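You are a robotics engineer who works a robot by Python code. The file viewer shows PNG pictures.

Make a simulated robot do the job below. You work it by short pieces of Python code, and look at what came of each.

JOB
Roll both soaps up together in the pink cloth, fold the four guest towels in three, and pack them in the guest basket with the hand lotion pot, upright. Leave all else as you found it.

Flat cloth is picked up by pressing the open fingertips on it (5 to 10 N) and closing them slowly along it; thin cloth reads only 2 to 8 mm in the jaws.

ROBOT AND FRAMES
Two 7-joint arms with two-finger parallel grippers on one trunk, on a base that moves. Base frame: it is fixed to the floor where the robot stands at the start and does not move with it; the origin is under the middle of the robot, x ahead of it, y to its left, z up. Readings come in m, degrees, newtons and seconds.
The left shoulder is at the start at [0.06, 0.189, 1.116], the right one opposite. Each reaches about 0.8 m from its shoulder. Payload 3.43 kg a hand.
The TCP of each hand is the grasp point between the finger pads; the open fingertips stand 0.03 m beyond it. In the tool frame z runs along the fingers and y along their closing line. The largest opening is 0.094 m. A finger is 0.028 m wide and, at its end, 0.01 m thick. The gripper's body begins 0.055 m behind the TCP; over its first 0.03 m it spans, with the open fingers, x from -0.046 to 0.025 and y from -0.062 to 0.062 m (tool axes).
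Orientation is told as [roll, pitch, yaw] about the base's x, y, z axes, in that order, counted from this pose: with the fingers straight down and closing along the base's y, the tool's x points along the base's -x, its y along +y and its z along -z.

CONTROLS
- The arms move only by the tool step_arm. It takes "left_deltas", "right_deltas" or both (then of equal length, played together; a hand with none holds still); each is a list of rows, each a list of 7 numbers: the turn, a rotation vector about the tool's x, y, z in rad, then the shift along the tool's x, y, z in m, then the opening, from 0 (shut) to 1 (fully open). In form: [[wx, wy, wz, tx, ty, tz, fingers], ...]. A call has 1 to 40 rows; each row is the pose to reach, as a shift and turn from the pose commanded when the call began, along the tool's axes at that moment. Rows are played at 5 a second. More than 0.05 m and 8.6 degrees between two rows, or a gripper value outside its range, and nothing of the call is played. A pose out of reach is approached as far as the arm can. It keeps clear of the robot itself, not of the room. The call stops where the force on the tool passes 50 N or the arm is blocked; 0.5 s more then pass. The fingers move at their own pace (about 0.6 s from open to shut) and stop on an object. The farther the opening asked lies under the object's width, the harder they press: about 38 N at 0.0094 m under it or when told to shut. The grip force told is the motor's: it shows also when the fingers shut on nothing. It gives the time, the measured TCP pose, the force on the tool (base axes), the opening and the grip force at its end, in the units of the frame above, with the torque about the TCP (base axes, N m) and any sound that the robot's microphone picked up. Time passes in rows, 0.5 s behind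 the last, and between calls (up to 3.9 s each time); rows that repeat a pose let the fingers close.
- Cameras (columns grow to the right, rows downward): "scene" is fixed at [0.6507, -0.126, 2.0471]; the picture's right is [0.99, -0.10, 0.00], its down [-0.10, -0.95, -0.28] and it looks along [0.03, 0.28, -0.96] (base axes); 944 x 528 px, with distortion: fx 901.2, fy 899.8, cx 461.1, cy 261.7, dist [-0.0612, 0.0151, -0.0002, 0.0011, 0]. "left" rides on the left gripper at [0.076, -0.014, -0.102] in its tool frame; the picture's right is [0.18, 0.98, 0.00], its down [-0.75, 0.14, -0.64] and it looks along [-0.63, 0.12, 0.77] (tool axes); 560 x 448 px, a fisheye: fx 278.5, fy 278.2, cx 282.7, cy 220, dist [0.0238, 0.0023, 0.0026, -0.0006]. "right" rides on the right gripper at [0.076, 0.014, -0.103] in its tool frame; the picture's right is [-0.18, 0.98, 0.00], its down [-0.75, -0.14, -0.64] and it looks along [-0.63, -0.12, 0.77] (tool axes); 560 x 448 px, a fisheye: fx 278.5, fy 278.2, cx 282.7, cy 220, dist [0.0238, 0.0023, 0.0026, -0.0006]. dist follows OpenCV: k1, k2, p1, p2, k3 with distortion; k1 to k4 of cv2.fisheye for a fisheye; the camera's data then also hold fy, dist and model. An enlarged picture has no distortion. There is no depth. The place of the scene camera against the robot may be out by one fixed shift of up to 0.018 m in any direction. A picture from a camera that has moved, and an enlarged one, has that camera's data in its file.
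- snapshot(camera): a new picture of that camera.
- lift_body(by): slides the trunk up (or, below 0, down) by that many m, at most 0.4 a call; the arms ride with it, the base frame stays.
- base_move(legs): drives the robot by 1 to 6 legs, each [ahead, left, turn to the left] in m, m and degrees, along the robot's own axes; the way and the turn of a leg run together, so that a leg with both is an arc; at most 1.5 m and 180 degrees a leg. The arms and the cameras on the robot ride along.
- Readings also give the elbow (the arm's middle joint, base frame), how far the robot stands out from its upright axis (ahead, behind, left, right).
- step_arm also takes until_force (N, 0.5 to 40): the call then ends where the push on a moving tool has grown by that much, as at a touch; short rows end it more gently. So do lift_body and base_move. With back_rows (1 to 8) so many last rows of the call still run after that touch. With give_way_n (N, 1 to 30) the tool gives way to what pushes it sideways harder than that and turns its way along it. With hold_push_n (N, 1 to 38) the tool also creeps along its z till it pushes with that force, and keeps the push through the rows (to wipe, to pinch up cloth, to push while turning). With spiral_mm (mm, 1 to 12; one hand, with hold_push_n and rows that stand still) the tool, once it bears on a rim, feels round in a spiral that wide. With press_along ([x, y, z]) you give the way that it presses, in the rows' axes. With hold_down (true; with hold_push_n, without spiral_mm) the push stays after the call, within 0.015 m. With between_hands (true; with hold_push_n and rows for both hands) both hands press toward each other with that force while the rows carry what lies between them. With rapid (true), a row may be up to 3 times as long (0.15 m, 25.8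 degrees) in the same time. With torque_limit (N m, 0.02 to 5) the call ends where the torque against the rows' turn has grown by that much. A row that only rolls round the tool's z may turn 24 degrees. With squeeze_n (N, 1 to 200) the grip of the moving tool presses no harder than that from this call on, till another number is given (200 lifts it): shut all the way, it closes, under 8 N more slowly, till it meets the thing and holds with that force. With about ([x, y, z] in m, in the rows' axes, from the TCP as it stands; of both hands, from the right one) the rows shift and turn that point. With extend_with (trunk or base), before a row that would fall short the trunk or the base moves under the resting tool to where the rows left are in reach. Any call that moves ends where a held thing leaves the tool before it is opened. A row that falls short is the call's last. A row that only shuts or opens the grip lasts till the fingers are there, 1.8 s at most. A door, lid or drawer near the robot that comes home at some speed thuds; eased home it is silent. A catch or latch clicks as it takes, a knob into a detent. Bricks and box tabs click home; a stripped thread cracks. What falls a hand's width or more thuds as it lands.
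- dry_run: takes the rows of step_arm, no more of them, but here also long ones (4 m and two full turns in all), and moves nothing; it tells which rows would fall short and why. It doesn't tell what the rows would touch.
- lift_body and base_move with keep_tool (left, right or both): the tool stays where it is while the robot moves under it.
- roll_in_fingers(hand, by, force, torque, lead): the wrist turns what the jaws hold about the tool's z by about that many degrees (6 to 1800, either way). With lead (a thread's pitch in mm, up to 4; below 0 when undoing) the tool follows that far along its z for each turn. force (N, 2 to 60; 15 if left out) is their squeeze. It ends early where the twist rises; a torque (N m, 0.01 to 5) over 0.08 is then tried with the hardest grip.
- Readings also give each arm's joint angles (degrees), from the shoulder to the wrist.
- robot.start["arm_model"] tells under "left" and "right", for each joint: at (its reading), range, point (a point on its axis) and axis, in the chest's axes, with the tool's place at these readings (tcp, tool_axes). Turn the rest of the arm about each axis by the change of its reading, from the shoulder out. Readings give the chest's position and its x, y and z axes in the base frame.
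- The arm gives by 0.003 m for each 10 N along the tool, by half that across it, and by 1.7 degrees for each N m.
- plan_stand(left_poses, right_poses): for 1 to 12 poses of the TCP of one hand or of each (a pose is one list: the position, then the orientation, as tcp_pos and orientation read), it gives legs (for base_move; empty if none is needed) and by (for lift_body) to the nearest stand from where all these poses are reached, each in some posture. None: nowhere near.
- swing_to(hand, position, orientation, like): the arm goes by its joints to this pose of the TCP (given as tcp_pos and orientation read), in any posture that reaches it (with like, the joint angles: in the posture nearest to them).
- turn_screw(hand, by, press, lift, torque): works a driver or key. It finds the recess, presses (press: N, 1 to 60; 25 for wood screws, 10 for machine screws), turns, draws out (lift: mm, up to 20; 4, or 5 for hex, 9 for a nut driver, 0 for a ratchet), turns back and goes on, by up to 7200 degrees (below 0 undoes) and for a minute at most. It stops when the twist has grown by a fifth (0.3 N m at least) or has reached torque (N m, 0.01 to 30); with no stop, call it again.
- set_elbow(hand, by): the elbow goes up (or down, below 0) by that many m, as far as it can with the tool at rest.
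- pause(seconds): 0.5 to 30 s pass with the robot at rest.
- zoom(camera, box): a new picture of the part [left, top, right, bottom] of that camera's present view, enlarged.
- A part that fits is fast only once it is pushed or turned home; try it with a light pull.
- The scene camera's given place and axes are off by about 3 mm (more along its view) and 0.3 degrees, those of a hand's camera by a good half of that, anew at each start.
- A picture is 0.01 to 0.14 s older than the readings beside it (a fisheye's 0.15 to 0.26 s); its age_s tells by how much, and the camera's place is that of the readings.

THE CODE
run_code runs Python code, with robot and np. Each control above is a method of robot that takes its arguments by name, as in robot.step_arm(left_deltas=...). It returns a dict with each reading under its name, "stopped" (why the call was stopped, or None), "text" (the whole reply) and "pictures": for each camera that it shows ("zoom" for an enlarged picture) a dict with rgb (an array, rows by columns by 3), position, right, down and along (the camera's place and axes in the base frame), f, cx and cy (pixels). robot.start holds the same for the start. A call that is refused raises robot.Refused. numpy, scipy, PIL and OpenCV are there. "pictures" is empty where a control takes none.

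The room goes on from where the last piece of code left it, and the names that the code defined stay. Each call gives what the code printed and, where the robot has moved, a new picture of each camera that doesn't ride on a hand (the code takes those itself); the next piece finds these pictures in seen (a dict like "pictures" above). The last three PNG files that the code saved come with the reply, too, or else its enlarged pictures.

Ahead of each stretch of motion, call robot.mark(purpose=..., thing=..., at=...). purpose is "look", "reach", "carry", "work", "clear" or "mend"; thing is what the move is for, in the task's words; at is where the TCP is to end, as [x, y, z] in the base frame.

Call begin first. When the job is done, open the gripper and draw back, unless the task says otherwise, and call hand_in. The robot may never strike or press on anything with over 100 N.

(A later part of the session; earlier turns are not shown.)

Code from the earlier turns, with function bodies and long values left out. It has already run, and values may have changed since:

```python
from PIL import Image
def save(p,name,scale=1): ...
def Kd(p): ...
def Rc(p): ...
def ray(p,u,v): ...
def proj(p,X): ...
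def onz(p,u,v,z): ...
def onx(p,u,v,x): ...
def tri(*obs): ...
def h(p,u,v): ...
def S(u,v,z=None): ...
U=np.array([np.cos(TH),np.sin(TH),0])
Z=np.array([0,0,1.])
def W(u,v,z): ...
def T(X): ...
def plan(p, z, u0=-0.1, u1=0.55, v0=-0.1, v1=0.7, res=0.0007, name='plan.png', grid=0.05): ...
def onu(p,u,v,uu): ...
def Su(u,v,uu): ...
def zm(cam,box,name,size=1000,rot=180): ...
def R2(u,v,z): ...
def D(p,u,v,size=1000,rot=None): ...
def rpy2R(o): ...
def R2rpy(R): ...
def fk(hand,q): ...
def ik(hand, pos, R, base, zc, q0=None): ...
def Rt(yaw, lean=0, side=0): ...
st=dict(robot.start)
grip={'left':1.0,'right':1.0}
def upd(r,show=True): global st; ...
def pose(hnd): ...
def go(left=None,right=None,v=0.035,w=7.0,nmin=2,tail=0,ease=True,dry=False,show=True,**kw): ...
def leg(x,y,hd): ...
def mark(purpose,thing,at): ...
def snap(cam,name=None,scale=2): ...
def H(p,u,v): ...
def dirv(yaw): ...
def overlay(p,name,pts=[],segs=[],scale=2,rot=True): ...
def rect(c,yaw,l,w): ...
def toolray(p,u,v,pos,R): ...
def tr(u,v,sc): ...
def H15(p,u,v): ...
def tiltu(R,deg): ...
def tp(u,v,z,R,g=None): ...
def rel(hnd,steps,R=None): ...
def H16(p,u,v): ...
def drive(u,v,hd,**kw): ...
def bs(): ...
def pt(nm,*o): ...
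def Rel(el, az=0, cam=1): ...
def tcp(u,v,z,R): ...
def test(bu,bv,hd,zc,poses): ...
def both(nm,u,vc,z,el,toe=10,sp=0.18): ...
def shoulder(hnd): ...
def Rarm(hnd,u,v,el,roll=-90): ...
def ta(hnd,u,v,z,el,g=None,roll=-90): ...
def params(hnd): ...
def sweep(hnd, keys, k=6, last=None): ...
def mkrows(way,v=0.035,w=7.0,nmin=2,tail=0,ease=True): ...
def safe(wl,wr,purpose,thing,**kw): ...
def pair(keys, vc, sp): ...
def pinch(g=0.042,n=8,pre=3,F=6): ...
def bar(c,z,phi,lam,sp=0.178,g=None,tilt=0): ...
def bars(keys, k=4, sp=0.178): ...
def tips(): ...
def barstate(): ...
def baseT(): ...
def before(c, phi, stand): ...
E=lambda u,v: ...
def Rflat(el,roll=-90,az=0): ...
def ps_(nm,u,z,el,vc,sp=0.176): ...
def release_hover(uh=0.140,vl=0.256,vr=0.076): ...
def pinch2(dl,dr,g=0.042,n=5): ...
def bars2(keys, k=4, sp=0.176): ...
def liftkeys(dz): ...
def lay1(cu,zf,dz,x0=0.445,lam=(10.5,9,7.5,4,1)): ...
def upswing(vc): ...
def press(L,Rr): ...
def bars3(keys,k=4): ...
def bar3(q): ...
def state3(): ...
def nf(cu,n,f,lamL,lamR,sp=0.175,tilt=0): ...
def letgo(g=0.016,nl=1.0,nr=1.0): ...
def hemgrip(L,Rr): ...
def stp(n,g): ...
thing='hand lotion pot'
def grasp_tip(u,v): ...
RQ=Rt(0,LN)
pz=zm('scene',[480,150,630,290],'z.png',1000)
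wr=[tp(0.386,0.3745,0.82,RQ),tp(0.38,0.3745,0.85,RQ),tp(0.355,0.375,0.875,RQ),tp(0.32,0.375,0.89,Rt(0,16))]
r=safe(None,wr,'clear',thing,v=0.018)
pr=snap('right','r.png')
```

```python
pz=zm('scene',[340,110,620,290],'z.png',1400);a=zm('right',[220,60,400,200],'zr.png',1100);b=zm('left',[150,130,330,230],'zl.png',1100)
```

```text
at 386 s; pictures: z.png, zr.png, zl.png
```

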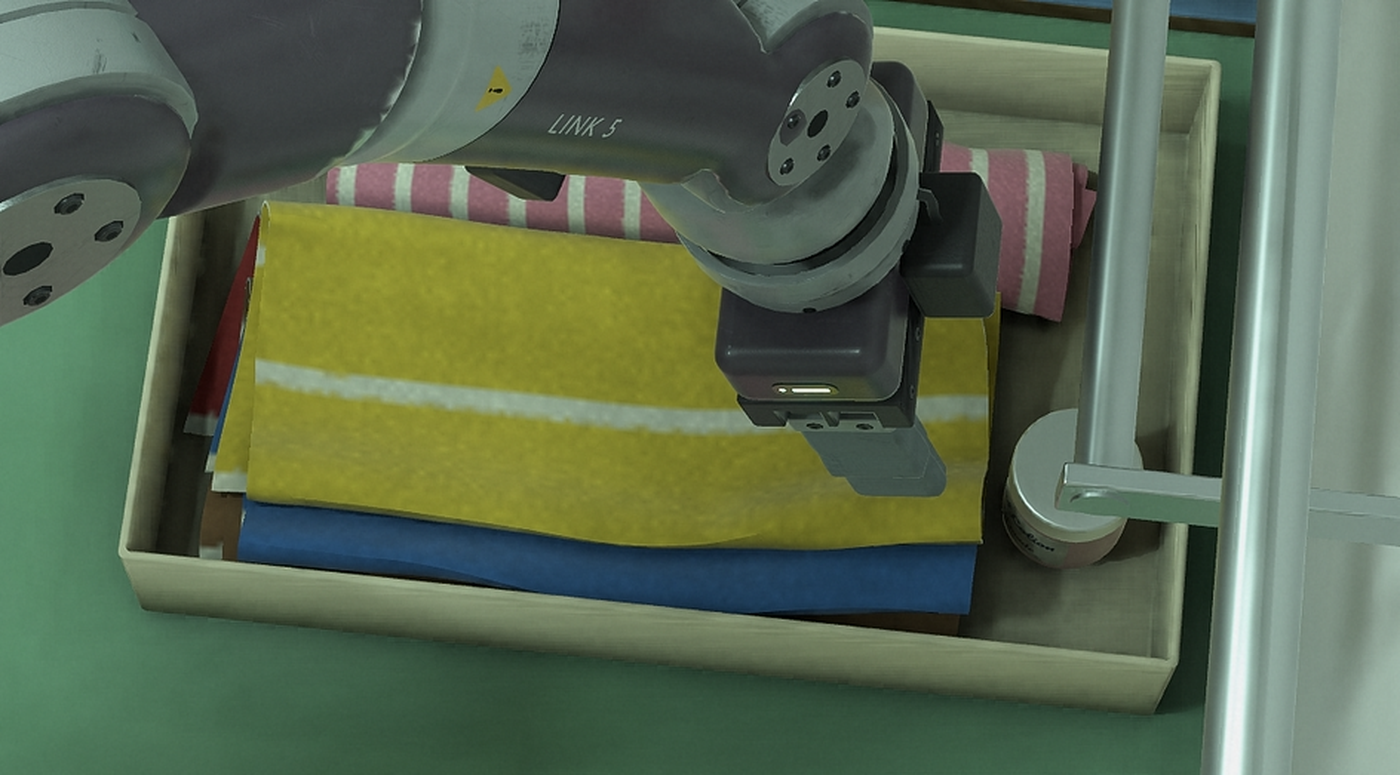

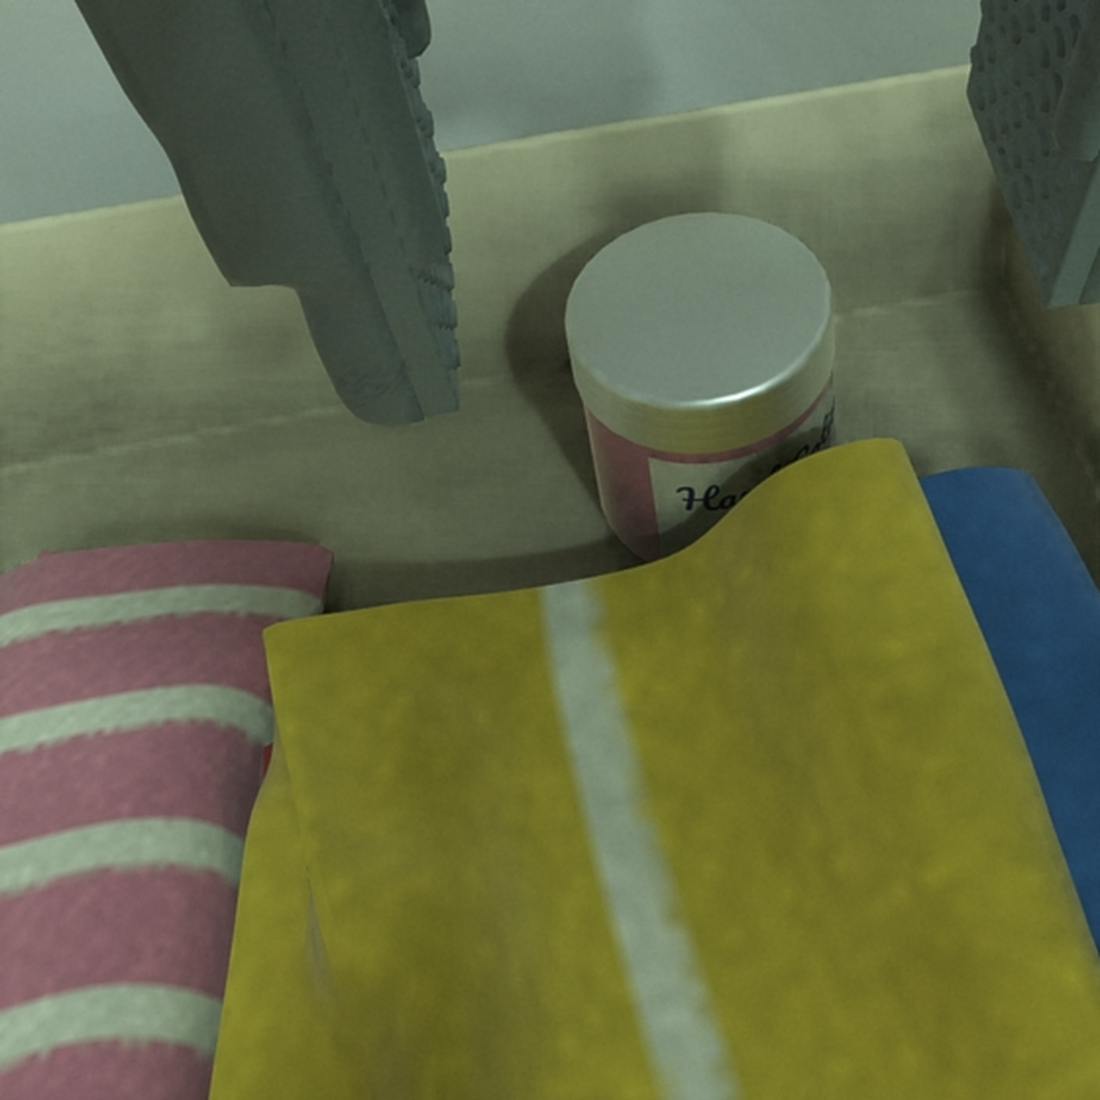

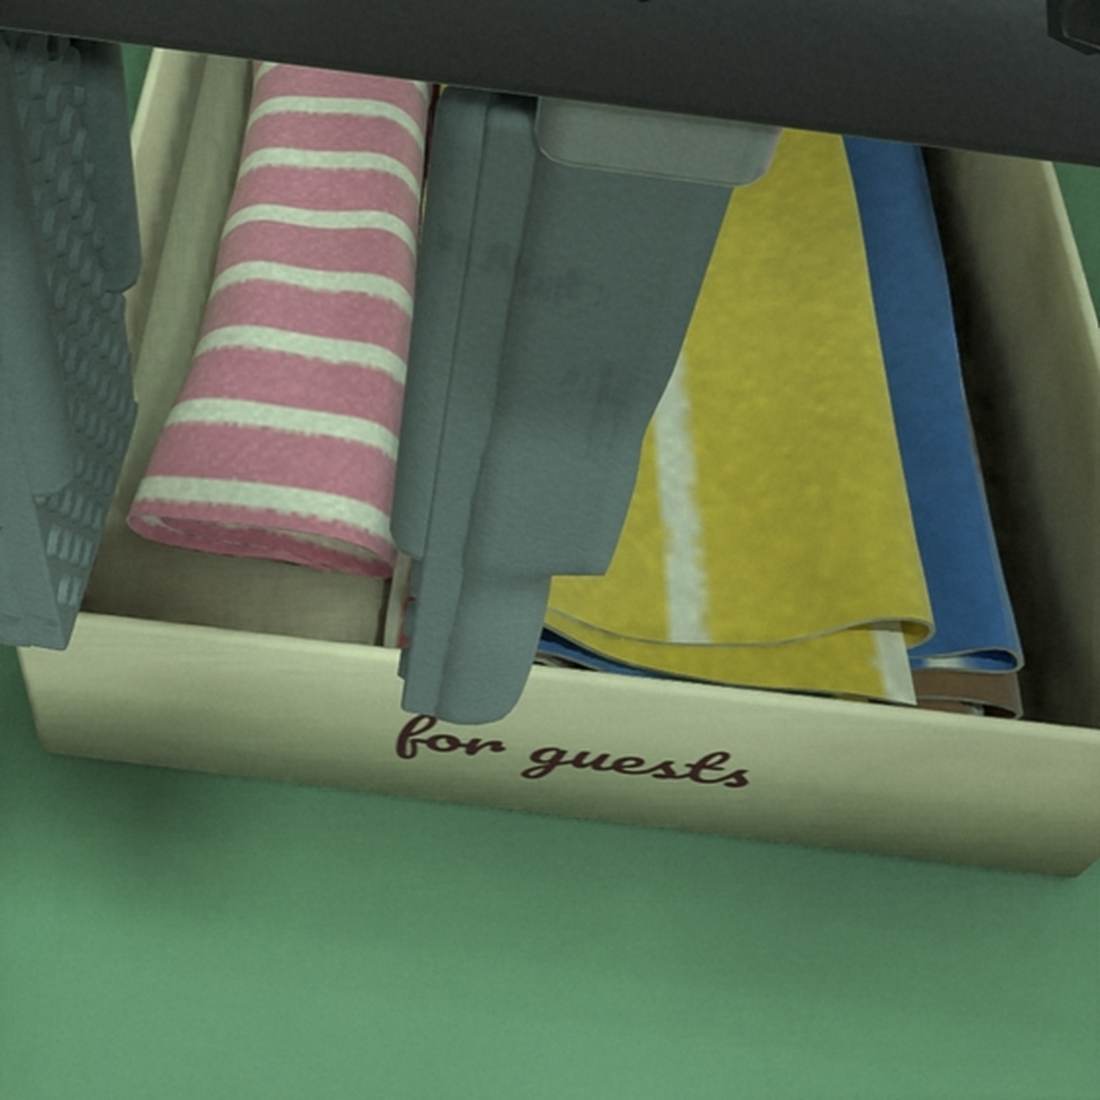

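```python
for nm,o1,o2 in (('near fold1',D(pz,246,498,1400),D(b,930,625,1100)),('near stripe',D(pz,255,371,1400),D(b,690,643,1100)),('C corner',D(pz,211,490,1400),D(b,915,704,1100)),('far fold1',D(pz,981,541,1400),D(a,897,440,1100)),('far stripe',D(pz,989,406,1400),D(a,565,584,1100)),('pot lid',D(pz,1077,465,1400),D(a,700,308,1100))):
    X,e=tri(o1,o2);print(nm,T(X),e)
print('near fold2',[T(onz(*D(pz,268,202,1400),z)) for z in (0.825,0.833)])
print('basket corners',[T(onz(*D(pz,*q,1400),0.833))[:2] for q in ((120,553),(1178,667),(1220,61))])
```

```text
near fold1 [0.1093 0.3472 0.8113] [0.0007, 0.0007]
near stripe [0.1041 0.3946 0.8041] [0.0003, 0.0003]
C corner [0.0957 0.3504 0.8042] [0.0, 0.0]
far fold1 [0.352  0.3524 0.8209] [0.0062, 0.0062]
far stripe [0.352  0.4061 0.8009] [0.0072, 0.0072]
pot lid [0.3813 0.3791 0.8254] [0.0078, 0.0078]
near fold2 [array([0.1028, 0.4486, 0.825 ]), array([0.1039, 0.4453, 0.833 ])]
basket corners [array([0.0735, 0.3158]), array([0.423, 0.318]), array([0.4205, 0.5356])]
at 386 s; pictures: none, as the robot has not moved
```

```python
wr=[tp(0.24,0.33,0.935,Rt(0,8),0.075),tp(0.13,0.24,0.98,Rt(0,0),0.09)]
pL,RLs=pose('left')
wl=[(pL-0.015*U+0.008*Z,RLs,0.06),(pL-0.035*U+0.02*Z,RLs,0.09)]
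r=go(wl,wr,v=0.03,dry=True)
if 'every row' in r['text']:
    mark('clear','guest basket',wr[-1][0]);r=go(wl,wr,v=0.03)
pz=zm('scene',[320,0,680,290],'z.png',1400);pl=snap('left','l.png');pr=snap('right','r.png')
```

```text
10 rows; every row is in reach
t 388.8 stopped None
  left T [-0.015   0.4716  1.0102] rpy [-0.4, -0.5, -16.3] F [0.2, -0.2, 0.1] w 0.0883 gf 0.0 q [-19.0, 15.0, 31.1, 111.8, 1.3, 21.6, -15.9]
  right T [0.1294 0.2398 1.0096] rpy [0.0, -0.2, -12.3] F [0.3, 0.4, 0.1] w 0.0899 gf 0.1 q [-0.2, 16.3, 27.9, 115.7, -0.4, 19.9, 30.2]
   left joints allow a turn about the tool's z of: [150.0, -180.0] | right joints allow a turn about the tool's z of: [140.0, -200.0]
at 389 s; pictures: scene, z.png, l.png, r.png
```

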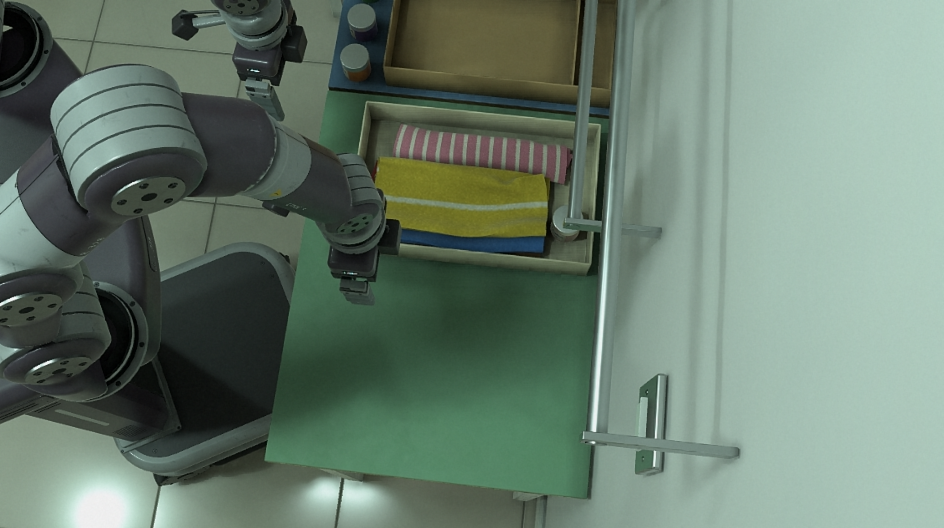

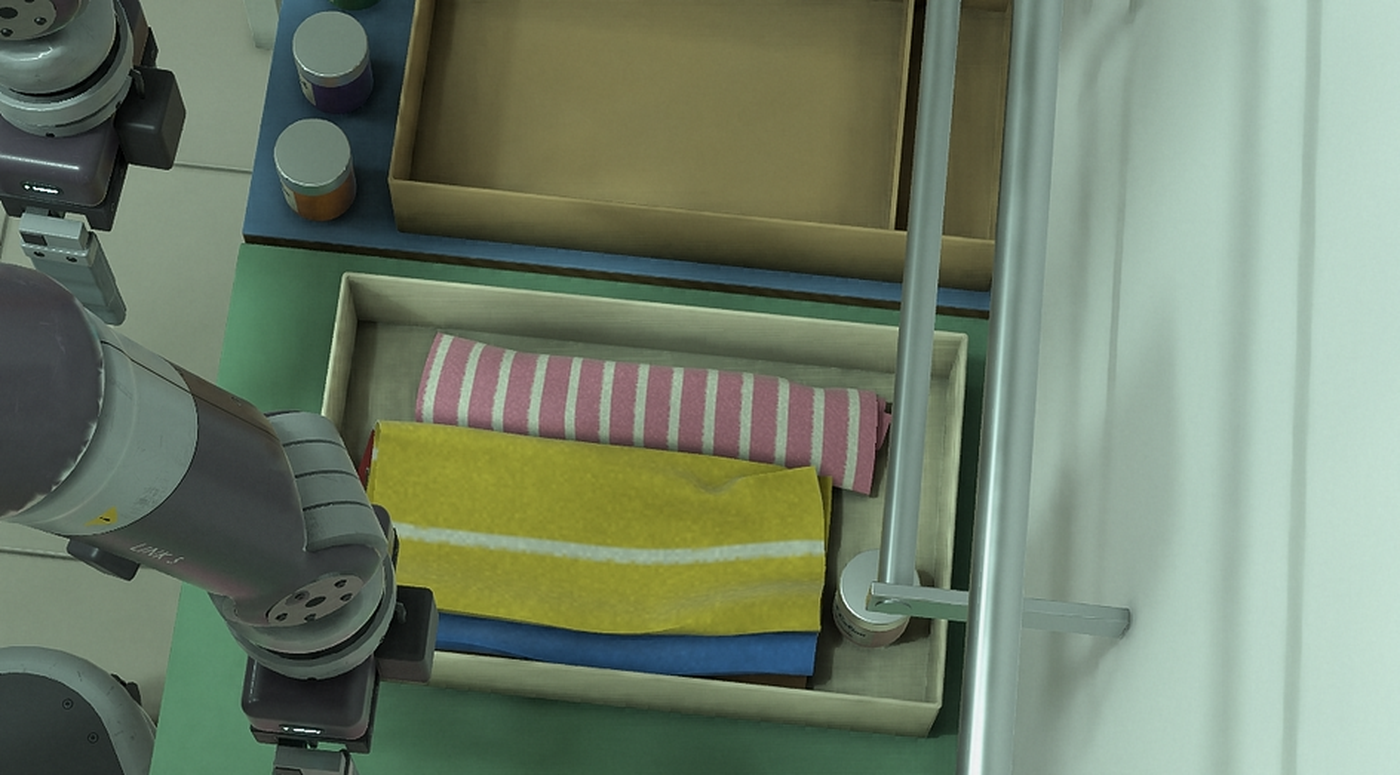

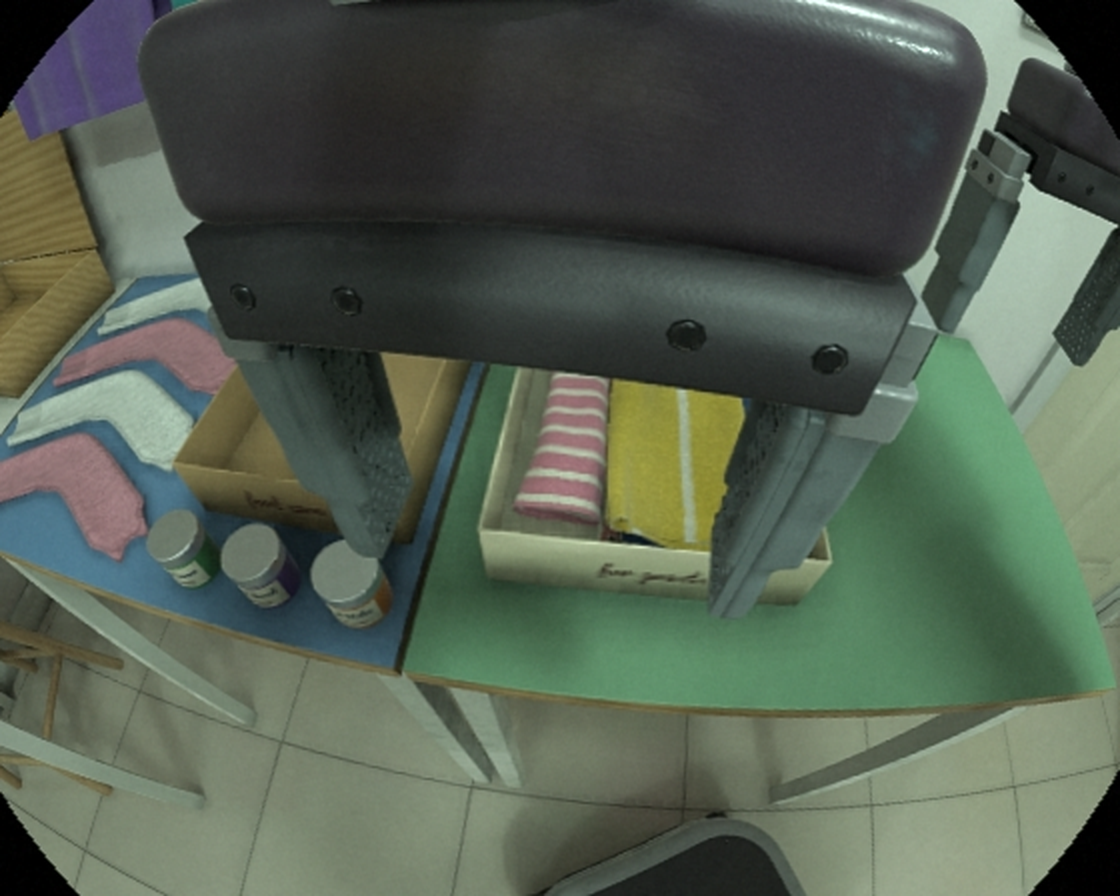

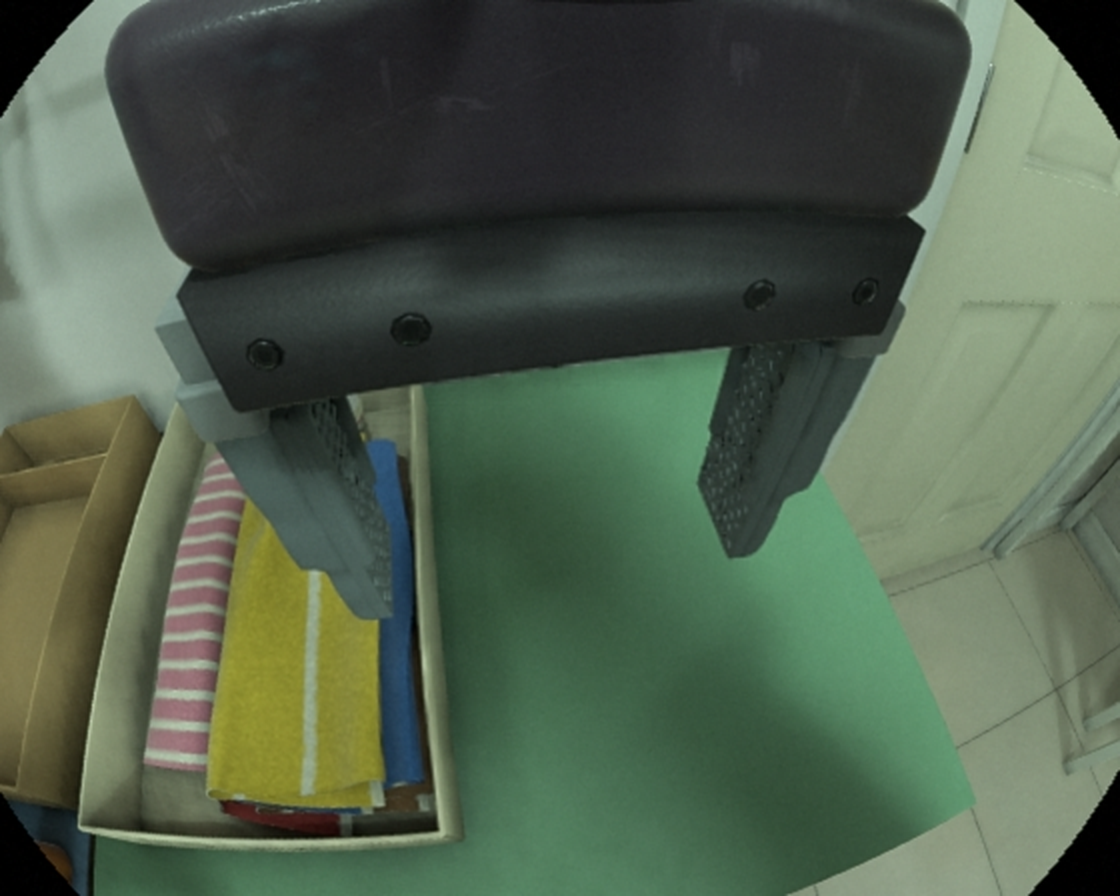

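```python
p0=robot.start['pictures']['scene']['rgb'];p1=snap('scene')['rgb']
im=np.concatenate([p0[:,250:760],p1[:,250:760]],1);Image.fromarray(im).resize((1530,792),Image.LANCZOS).save('cmp.png')
```

```text
at 389 s; pictures: cmp.png
```

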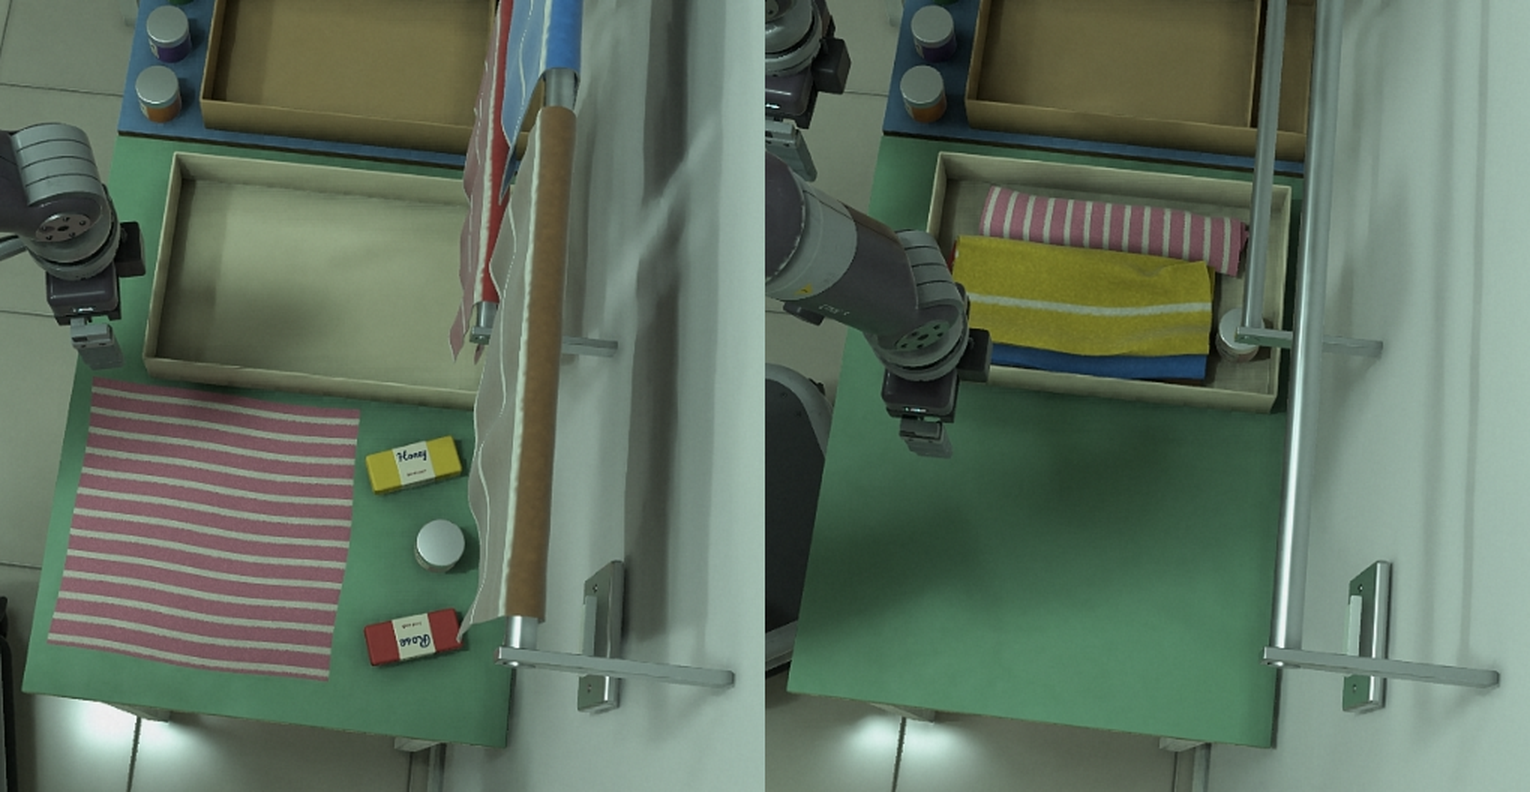

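Request:
hand_in()

```text
Handed in.
```

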